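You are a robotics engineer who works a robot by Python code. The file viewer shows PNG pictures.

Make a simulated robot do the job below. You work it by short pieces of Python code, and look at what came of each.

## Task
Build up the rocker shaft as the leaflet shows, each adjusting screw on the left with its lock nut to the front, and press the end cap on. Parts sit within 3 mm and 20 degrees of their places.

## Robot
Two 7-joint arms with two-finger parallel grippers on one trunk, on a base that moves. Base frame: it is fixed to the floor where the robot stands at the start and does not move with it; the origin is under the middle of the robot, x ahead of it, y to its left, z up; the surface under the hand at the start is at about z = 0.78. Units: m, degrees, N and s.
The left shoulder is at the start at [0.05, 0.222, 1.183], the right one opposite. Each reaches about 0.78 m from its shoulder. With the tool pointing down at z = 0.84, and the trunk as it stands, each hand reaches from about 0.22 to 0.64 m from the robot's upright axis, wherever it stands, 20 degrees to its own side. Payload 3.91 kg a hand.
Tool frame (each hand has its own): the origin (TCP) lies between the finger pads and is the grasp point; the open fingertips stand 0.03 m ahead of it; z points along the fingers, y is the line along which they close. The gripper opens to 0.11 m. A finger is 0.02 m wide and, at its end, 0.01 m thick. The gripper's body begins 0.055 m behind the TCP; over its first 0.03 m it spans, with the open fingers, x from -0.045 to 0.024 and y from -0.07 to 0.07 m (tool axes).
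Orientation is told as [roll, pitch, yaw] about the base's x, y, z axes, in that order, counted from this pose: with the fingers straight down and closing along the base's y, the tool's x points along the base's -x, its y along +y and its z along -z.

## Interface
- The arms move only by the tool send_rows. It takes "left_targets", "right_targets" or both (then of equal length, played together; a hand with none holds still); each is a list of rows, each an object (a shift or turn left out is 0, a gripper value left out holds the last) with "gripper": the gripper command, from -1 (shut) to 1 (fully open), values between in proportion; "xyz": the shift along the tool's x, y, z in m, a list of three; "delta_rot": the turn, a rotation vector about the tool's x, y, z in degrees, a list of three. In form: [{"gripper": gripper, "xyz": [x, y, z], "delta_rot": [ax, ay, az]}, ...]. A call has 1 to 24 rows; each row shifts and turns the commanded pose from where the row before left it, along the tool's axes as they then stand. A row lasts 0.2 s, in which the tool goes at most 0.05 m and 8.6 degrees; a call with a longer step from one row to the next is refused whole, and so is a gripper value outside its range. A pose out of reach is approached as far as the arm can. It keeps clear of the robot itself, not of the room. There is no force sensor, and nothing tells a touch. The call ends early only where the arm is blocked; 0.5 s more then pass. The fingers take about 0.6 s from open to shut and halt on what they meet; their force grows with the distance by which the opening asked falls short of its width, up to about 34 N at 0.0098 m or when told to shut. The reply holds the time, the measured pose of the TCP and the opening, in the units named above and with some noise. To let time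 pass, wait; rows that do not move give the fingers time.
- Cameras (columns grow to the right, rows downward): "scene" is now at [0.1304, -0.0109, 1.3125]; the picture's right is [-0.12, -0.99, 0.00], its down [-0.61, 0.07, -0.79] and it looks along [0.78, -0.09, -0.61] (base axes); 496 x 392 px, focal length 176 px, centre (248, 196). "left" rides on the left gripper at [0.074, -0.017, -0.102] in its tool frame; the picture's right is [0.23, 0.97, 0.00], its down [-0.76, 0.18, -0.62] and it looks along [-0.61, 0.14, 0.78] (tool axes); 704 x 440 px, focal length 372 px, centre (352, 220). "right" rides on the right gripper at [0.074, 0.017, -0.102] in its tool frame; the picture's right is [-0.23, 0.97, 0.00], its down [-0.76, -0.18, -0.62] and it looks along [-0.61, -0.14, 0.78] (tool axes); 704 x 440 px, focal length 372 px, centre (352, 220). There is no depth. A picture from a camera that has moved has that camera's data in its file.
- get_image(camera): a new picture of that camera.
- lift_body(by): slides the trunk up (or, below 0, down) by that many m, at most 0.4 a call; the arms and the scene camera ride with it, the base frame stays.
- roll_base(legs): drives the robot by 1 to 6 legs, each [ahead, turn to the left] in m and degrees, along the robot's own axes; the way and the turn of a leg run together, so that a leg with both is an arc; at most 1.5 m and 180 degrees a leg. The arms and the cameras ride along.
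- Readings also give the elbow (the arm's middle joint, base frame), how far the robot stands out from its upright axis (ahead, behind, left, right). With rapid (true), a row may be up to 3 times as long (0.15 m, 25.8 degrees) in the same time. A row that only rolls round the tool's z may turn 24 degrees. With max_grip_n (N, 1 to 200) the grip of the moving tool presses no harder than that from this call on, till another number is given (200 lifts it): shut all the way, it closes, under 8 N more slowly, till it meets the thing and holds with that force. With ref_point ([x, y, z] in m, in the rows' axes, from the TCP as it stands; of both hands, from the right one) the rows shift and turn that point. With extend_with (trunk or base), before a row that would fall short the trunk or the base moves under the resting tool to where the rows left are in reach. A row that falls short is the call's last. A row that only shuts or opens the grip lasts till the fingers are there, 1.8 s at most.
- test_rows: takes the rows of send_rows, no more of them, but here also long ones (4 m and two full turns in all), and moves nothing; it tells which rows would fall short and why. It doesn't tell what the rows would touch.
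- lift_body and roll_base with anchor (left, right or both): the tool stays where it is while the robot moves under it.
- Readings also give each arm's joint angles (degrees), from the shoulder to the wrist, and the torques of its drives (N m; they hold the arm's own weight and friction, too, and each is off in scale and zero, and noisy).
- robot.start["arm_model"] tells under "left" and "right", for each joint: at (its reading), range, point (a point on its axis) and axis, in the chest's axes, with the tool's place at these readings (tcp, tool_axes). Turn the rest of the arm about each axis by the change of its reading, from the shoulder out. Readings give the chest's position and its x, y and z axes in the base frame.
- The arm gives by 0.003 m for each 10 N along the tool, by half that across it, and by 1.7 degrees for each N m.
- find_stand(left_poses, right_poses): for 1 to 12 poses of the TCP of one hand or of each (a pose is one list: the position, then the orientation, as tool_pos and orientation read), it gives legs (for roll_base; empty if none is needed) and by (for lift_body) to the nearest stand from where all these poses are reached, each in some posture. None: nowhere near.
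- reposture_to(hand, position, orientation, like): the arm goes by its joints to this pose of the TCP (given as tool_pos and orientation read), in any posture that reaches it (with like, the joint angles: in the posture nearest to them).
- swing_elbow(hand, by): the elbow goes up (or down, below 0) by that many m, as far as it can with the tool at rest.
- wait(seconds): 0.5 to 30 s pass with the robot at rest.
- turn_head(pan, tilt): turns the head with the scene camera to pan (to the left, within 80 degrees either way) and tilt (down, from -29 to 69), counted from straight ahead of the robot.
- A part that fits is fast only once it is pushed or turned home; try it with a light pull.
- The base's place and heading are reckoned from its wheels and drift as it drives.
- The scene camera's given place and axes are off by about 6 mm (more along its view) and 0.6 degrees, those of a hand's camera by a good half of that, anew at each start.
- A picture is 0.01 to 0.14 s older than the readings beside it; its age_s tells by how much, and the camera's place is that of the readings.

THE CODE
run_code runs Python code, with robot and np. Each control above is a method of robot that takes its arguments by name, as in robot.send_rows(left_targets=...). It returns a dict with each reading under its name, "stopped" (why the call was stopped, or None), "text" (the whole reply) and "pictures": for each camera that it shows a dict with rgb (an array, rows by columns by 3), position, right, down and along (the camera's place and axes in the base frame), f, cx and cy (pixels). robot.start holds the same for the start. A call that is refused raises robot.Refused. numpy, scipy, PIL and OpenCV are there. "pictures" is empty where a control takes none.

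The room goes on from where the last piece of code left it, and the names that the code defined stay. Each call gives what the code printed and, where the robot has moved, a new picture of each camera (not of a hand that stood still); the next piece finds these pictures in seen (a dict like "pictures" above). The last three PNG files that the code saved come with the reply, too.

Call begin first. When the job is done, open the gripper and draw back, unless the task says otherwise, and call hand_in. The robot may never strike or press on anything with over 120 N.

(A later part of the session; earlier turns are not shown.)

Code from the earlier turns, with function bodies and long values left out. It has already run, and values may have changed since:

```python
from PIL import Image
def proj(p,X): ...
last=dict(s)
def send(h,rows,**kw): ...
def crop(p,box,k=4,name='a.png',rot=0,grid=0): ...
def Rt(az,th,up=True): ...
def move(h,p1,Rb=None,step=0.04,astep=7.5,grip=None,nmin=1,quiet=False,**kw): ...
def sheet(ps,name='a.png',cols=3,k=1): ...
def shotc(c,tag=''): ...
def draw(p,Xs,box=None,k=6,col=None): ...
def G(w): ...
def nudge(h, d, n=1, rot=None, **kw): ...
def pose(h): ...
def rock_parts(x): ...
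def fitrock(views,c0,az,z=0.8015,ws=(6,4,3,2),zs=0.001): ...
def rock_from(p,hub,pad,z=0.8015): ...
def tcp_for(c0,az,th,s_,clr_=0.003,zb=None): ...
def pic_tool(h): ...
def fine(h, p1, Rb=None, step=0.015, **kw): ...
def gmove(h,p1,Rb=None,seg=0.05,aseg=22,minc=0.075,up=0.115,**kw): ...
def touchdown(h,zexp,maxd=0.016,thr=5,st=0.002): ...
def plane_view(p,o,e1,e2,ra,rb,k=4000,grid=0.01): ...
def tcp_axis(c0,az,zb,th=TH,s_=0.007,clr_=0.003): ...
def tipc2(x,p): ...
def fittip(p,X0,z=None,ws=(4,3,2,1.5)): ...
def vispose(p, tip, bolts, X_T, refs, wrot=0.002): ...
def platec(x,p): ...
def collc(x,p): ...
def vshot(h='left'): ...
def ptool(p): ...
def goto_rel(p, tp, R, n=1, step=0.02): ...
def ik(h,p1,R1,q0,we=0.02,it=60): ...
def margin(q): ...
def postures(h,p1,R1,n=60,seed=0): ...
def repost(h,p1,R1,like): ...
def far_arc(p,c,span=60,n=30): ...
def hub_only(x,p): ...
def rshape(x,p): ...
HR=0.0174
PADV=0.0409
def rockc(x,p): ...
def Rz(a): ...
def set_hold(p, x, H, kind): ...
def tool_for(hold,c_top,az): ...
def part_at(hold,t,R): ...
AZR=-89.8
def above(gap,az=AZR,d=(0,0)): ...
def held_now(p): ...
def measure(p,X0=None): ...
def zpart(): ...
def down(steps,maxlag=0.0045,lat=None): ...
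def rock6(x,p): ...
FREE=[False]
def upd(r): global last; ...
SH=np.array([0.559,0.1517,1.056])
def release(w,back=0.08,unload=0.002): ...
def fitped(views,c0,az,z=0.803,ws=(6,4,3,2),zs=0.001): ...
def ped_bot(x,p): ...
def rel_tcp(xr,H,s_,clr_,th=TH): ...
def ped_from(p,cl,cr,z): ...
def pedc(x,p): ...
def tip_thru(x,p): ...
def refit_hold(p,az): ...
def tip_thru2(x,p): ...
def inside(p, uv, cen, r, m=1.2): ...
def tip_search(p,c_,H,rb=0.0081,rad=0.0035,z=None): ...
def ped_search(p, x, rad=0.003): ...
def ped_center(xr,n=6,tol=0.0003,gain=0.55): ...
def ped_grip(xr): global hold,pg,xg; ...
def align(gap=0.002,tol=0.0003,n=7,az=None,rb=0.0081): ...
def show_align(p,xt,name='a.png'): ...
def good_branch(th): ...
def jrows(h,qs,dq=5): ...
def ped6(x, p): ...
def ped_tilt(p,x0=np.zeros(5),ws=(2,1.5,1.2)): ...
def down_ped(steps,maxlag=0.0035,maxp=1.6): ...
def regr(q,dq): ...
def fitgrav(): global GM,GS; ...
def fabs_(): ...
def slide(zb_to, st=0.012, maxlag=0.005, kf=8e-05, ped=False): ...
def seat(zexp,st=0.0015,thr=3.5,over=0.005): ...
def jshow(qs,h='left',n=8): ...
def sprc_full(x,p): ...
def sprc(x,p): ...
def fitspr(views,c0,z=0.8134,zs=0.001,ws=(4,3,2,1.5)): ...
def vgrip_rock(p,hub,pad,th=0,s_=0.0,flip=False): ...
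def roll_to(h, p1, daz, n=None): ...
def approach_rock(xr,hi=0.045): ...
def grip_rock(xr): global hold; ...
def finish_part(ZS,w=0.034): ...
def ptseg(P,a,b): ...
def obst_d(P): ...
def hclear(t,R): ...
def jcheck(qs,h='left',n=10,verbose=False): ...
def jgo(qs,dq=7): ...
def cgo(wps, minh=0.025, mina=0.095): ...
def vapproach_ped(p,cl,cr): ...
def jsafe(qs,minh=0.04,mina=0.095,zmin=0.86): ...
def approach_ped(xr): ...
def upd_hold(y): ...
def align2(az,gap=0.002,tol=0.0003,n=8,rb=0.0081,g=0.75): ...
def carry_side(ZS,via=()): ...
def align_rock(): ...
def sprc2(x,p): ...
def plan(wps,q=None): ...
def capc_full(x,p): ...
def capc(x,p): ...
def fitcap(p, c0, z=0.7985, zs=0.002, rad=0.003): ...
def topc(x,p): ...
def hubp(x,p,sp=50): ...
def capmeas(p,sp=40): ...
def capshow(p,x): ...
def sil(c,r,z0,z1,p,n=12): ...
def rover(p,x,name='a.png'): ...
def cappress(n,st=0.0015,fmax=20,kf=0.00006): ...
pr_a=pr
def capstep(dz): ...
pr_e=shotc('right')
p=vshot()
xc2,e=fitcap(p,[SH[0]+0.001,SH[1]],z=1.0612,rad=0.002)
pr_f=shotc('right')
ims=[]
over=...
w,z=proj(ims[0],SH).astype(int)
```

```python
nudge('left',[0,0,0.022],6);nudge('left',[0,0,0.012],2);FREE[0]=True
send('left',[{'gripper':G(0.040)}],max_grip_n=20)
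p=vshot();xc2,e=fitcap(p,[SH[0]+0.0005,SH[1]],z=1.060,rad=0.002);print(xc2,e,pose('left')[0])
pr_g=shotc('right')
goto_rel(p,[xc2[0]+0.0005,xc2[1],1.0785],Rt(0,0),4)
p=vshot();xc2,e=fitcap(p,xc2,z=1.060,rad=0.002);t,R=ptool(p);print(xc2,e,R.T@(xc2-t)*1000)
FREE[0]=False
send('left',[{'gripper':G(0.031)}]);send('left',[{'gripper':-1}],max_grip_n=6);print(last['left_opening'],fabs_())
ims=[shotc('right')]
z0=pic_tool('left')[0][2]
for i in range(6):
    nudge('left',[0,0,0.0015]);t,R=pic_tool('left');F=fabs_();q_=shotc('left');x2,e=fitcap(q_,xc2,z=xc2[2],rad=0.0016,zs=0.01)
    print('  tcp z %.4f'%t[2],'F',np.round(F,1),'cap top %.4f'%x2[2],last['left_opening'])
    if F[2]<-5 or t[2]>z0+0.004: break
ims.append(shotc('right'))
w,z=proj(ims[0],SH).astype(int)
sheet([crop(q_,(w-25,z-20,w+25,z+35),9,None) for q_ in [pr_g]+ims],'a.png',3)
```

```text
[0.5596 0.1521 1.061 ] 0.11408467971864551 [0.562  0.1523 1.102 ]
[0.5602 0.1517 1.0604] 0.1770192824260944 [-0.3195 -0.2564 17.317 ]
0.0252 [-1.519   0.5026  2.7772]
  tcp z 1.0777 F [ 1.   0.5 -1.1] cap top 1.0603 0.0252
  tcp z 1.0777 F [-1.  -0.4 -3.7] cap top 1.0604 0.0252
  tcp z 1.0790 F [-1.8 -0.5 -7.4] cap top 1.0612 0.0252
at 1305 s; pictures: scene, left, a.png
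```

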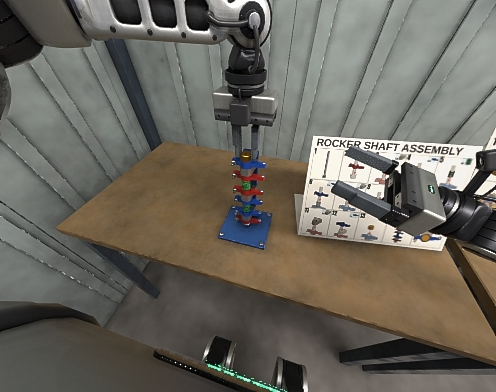

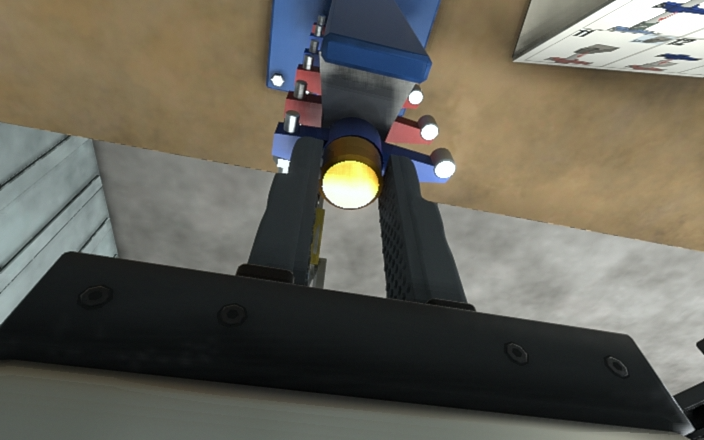

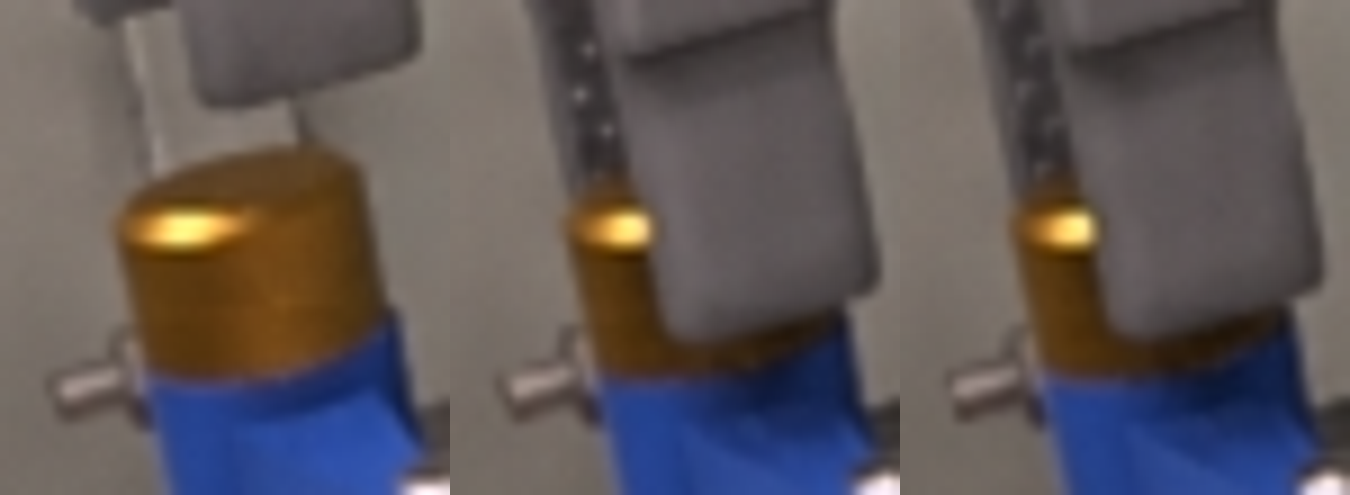

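```python
nudge('left',[0,0,-0.003],1);print(fabs_())
send('left',[{'gripper':G(0.038)}],max_grip_n=20)
nudge('left',[0,0,0.012],3);nudge('left',[0,0,0.018],3);FREE[0]=True
send('left',[{'gripper':-1}]);print(last['left_opening'],pose('left')[0])
goto_rel(vshot(),[0.5600,0.1517,1.095],Rt(0,0),3)
FREE[0]=False;over=0
for i in range(16):
    nudge('left',[0,0,-0.002]);t,R=pic_tool('left');F=fabs_()
    if F[2]>3: over+=0.002
    if F[2]>36 or over>0.019 or np.linalg.norm(F[:2])>14 or np.linalg.norm((t-SH)[:2])>0.004: break
upd(robot.wait(seconds=1));print(pic_tool('left')[0],fabs_())
nudge('left',[0,0,0.022],6);nudge('left',[0,0,0.035],3);FREE[0]=True
send('left',[{'gripper':1}],max_grip_n=200)
p=vshot();pr=shotc('right');w,z=proj(pr,SH).astype(int)
crop(pr,(w-50,z-30,w+80,z+160),5,'a.png')
```

```text
[-2.5187  0.9267  4.755 ]
0.0 [0.5598 0.1527 1.1091]
[0.5584 0.1504 1.0876] [-2.0383  5.3302 35.3525]
at 1323 s; pictures: scene, left, a.png
```

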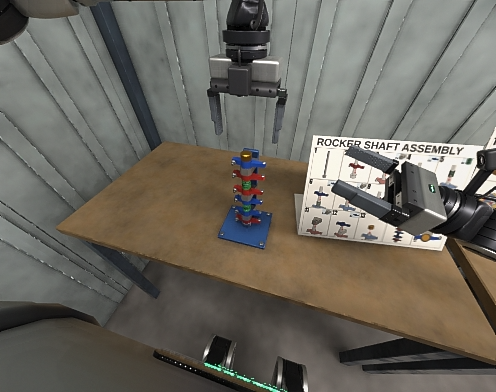

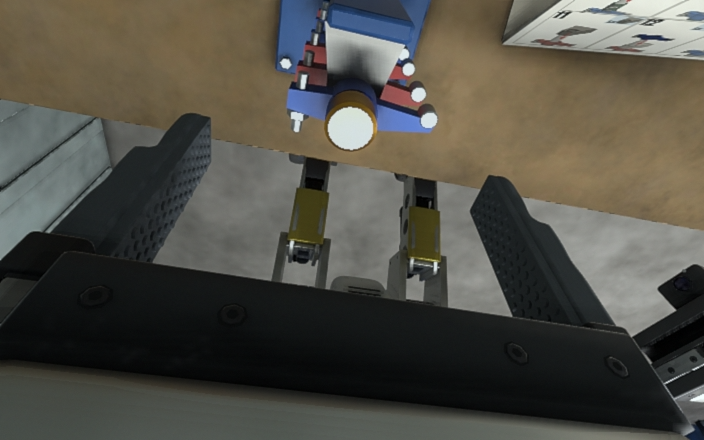

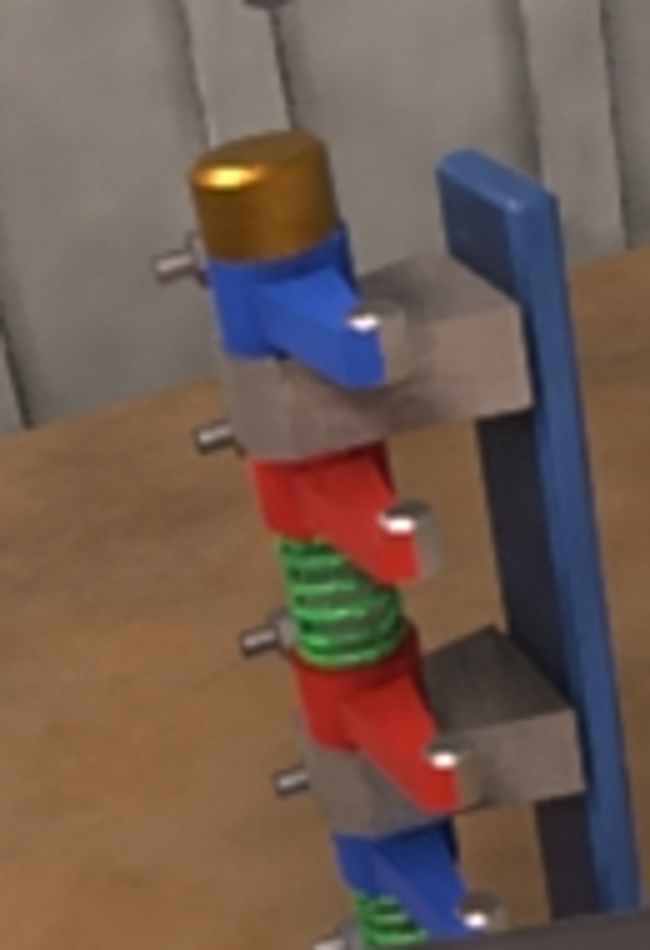

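```python
ok=cgo([([0.55,0.30,1.14],Rt(-30,10)),([0.53,0.40,1.06],Rt(-70,45)),([0.47,0.42,0.96],Rt(-72,85))],minh=0.02)
p=vshot();Image.fromarray(p['rgb']).save('b.png')
u0,v0=proj(p,[SH[0],SH[1],1.07]);u1,v1=proj(p,[SH[0],SH[1],0.79]);print(u0,v0,u1,v1)
move('right',[0.47,-0.16,1.08],Rt(68,92))
pr=shotc('right')
```

```text
[0.55  0.301 1.14 ] [126.2, 55.2, -103.6, 99.2, -69.7, 93.0, 12.8] (0.098, 'stack') (0.316, 'fore', 'shaft') 0.11
[0.53  0.4   1.059] [107.4, 84.2, -100.6, 94.4, -48.0, 75.1, -64.0] (0.174, 'stack') (0.401, 'fore', 'plateL') 0.11
[0.471 0.42  0.961] [79.8, 88.2, -113.5, 84.1, 6.2, 77.4, -123.6] (0.203, 'stack') (0.426, 'upper', 'shaft') 0.11
394.28158507714613 -166.12614669433594 326.90895293680416 159.3840139304865
right at [ 0.4695 -0.1606  1.0795] err mm [-0.5 -0.6 -0.5] deg [ 0.32 -0.01  0.34] open 0.1101 q [65.9, 95.2, -84.4, 129.0, 16.6, 36.2, -120.5]
at 1331 s; pictures: scene, right, left, b.png
```

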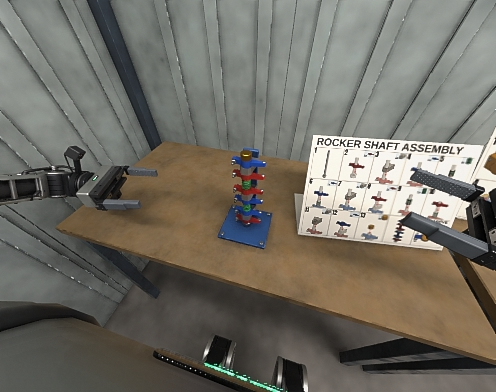

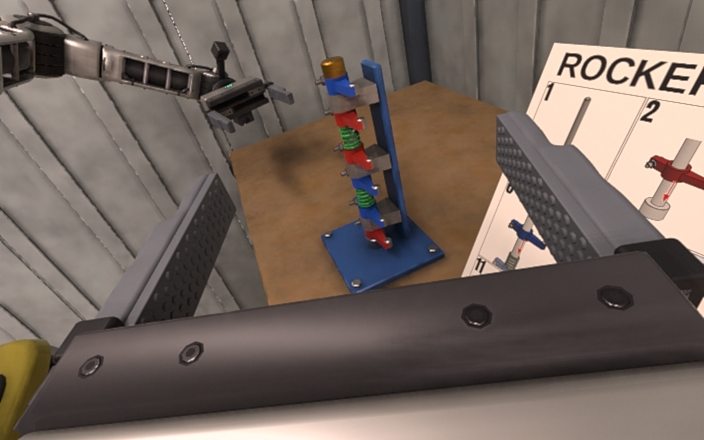

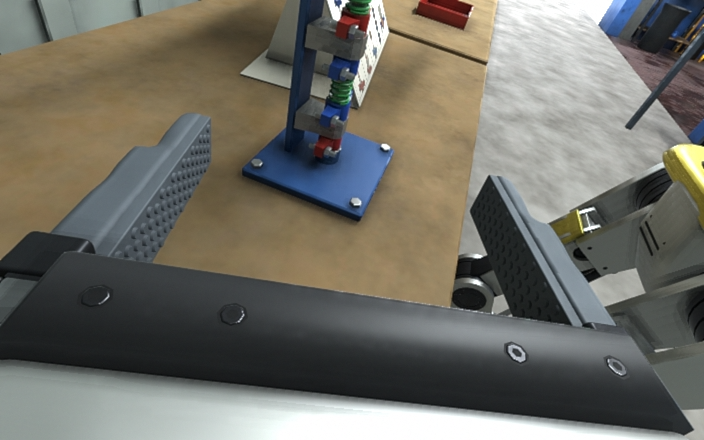

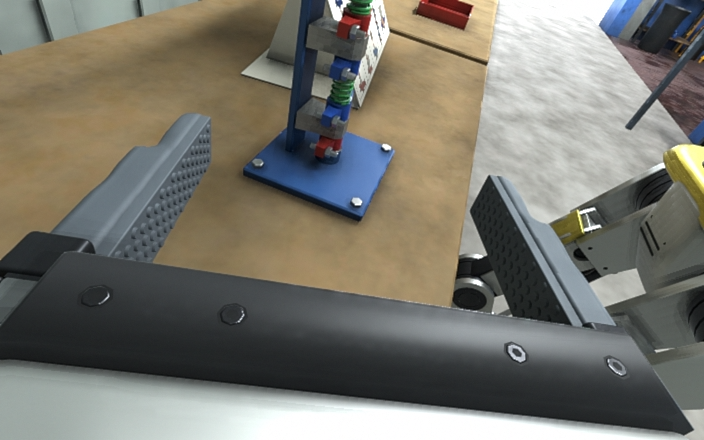

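```python
ok=cgo([([0.47,0.42,0.99],Rt(-72,104))],minh=0.05)
p=vshot();pr=shotc('right')
zb_=[0.811,0.8492,0.8994,0.937,0.987,1.0247]
def marks(daz=0):
    out=[]
    for z in zb_:
        c0=np.array([SH[0],SH[1],z+HR]);a=np.radians(AZR+daz);b=a+np.radians(6.3)
        out.append(c0+PADV*np.array([np.cos(b),np.sin(b),0])-[0,0,0.0035])
    return np.array(out)
def smarks(daz=0):
    a=np.radians(AZR+daz);e1=np.array([np.cos(a),np.sin(a),0]);return np.array([np.array([SH[0],SH[1],z+HR/2])-0.0345*e1 for z in zb_])
def ov(q_,fn,k):
    uv=proj(q_,np.array([[SH[0],SH[1],1.07],[SH[0],SH[1],0.795]]));box=(int(uv[:,0].min()-45),max(0,int(uv[0,1])),int(uv[:,0].max()+45),int(uv[1,1]))
    return draw(q_,[fn(0),fn(20),fn(-20)],box,k,['yellow','cyan','cyan'])
a_,b_=ov(pr,marks,5),ov(p,smarks,4)
im=Image.new('RGB',(a_.width+b_.width,max(a_.height,b_.height)));im.paste(a_,(0,0));im.paste(b_,(a_.width,0));im.save('a.png')
move('right',[0.46,-0.30,1.06],Rt(10,80))
pl=shotc('right')
```

```text
[0.469 0.42  0.989] [74.1, 84.0, -114.4, 80.8, 23.9, 90.1, -131.2] (0.204, 'stack') (0.426, 'upper', 'shaft') 0.11
right at [ 0.4646 -0.2506  1.0671] err mm [ 4.6 49.4  7.1] deg [ 2.72 -3.14 20.5 ] open 0.1101 q [87.6, 118.9, -105.7, 144.0, 45.1, 6.2, -148.1]
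at 1335 s; pictures: scene, right, left, a.png
```

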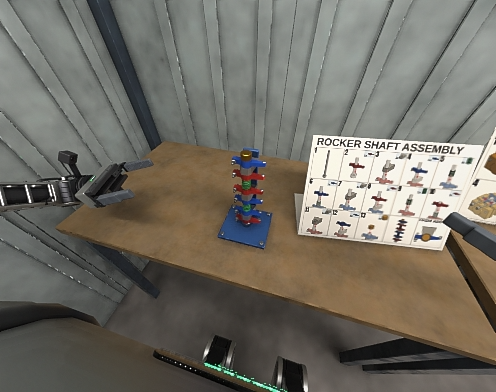

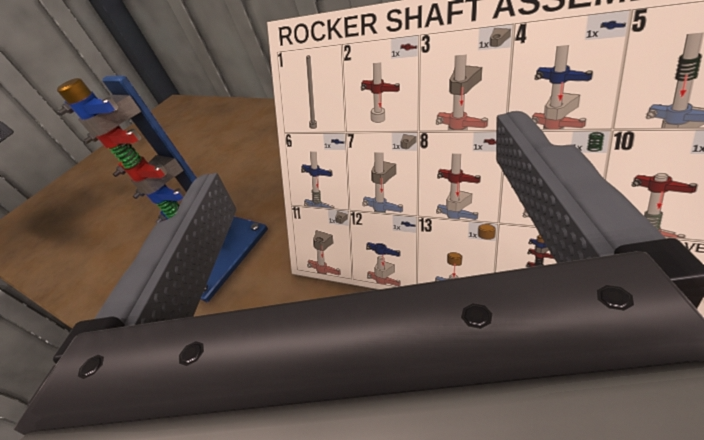

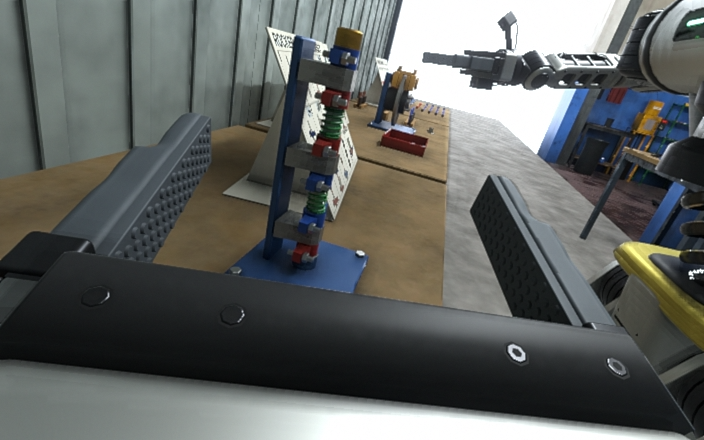

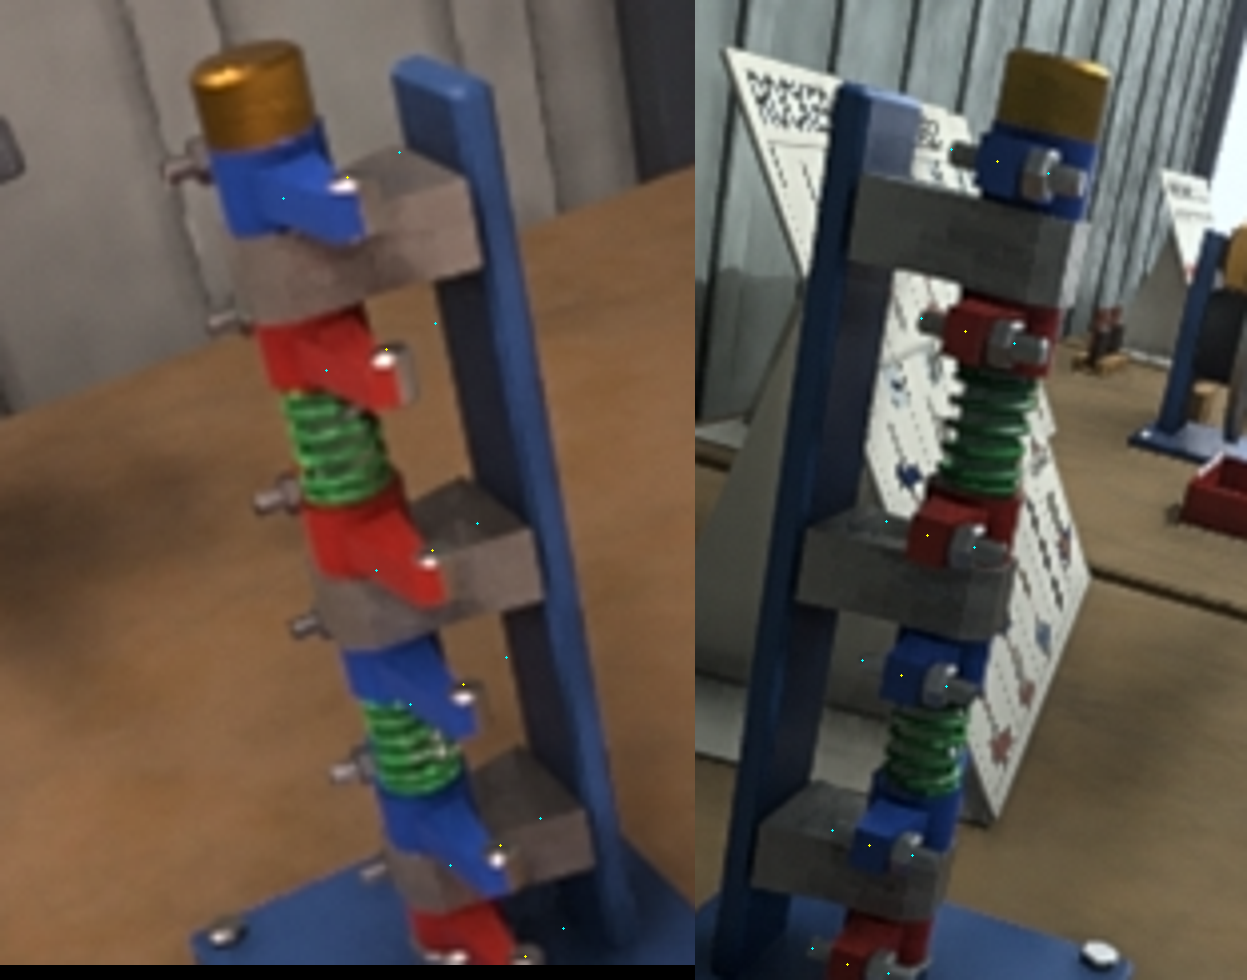

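Request:
hand_in()

```text
Handed in.
```

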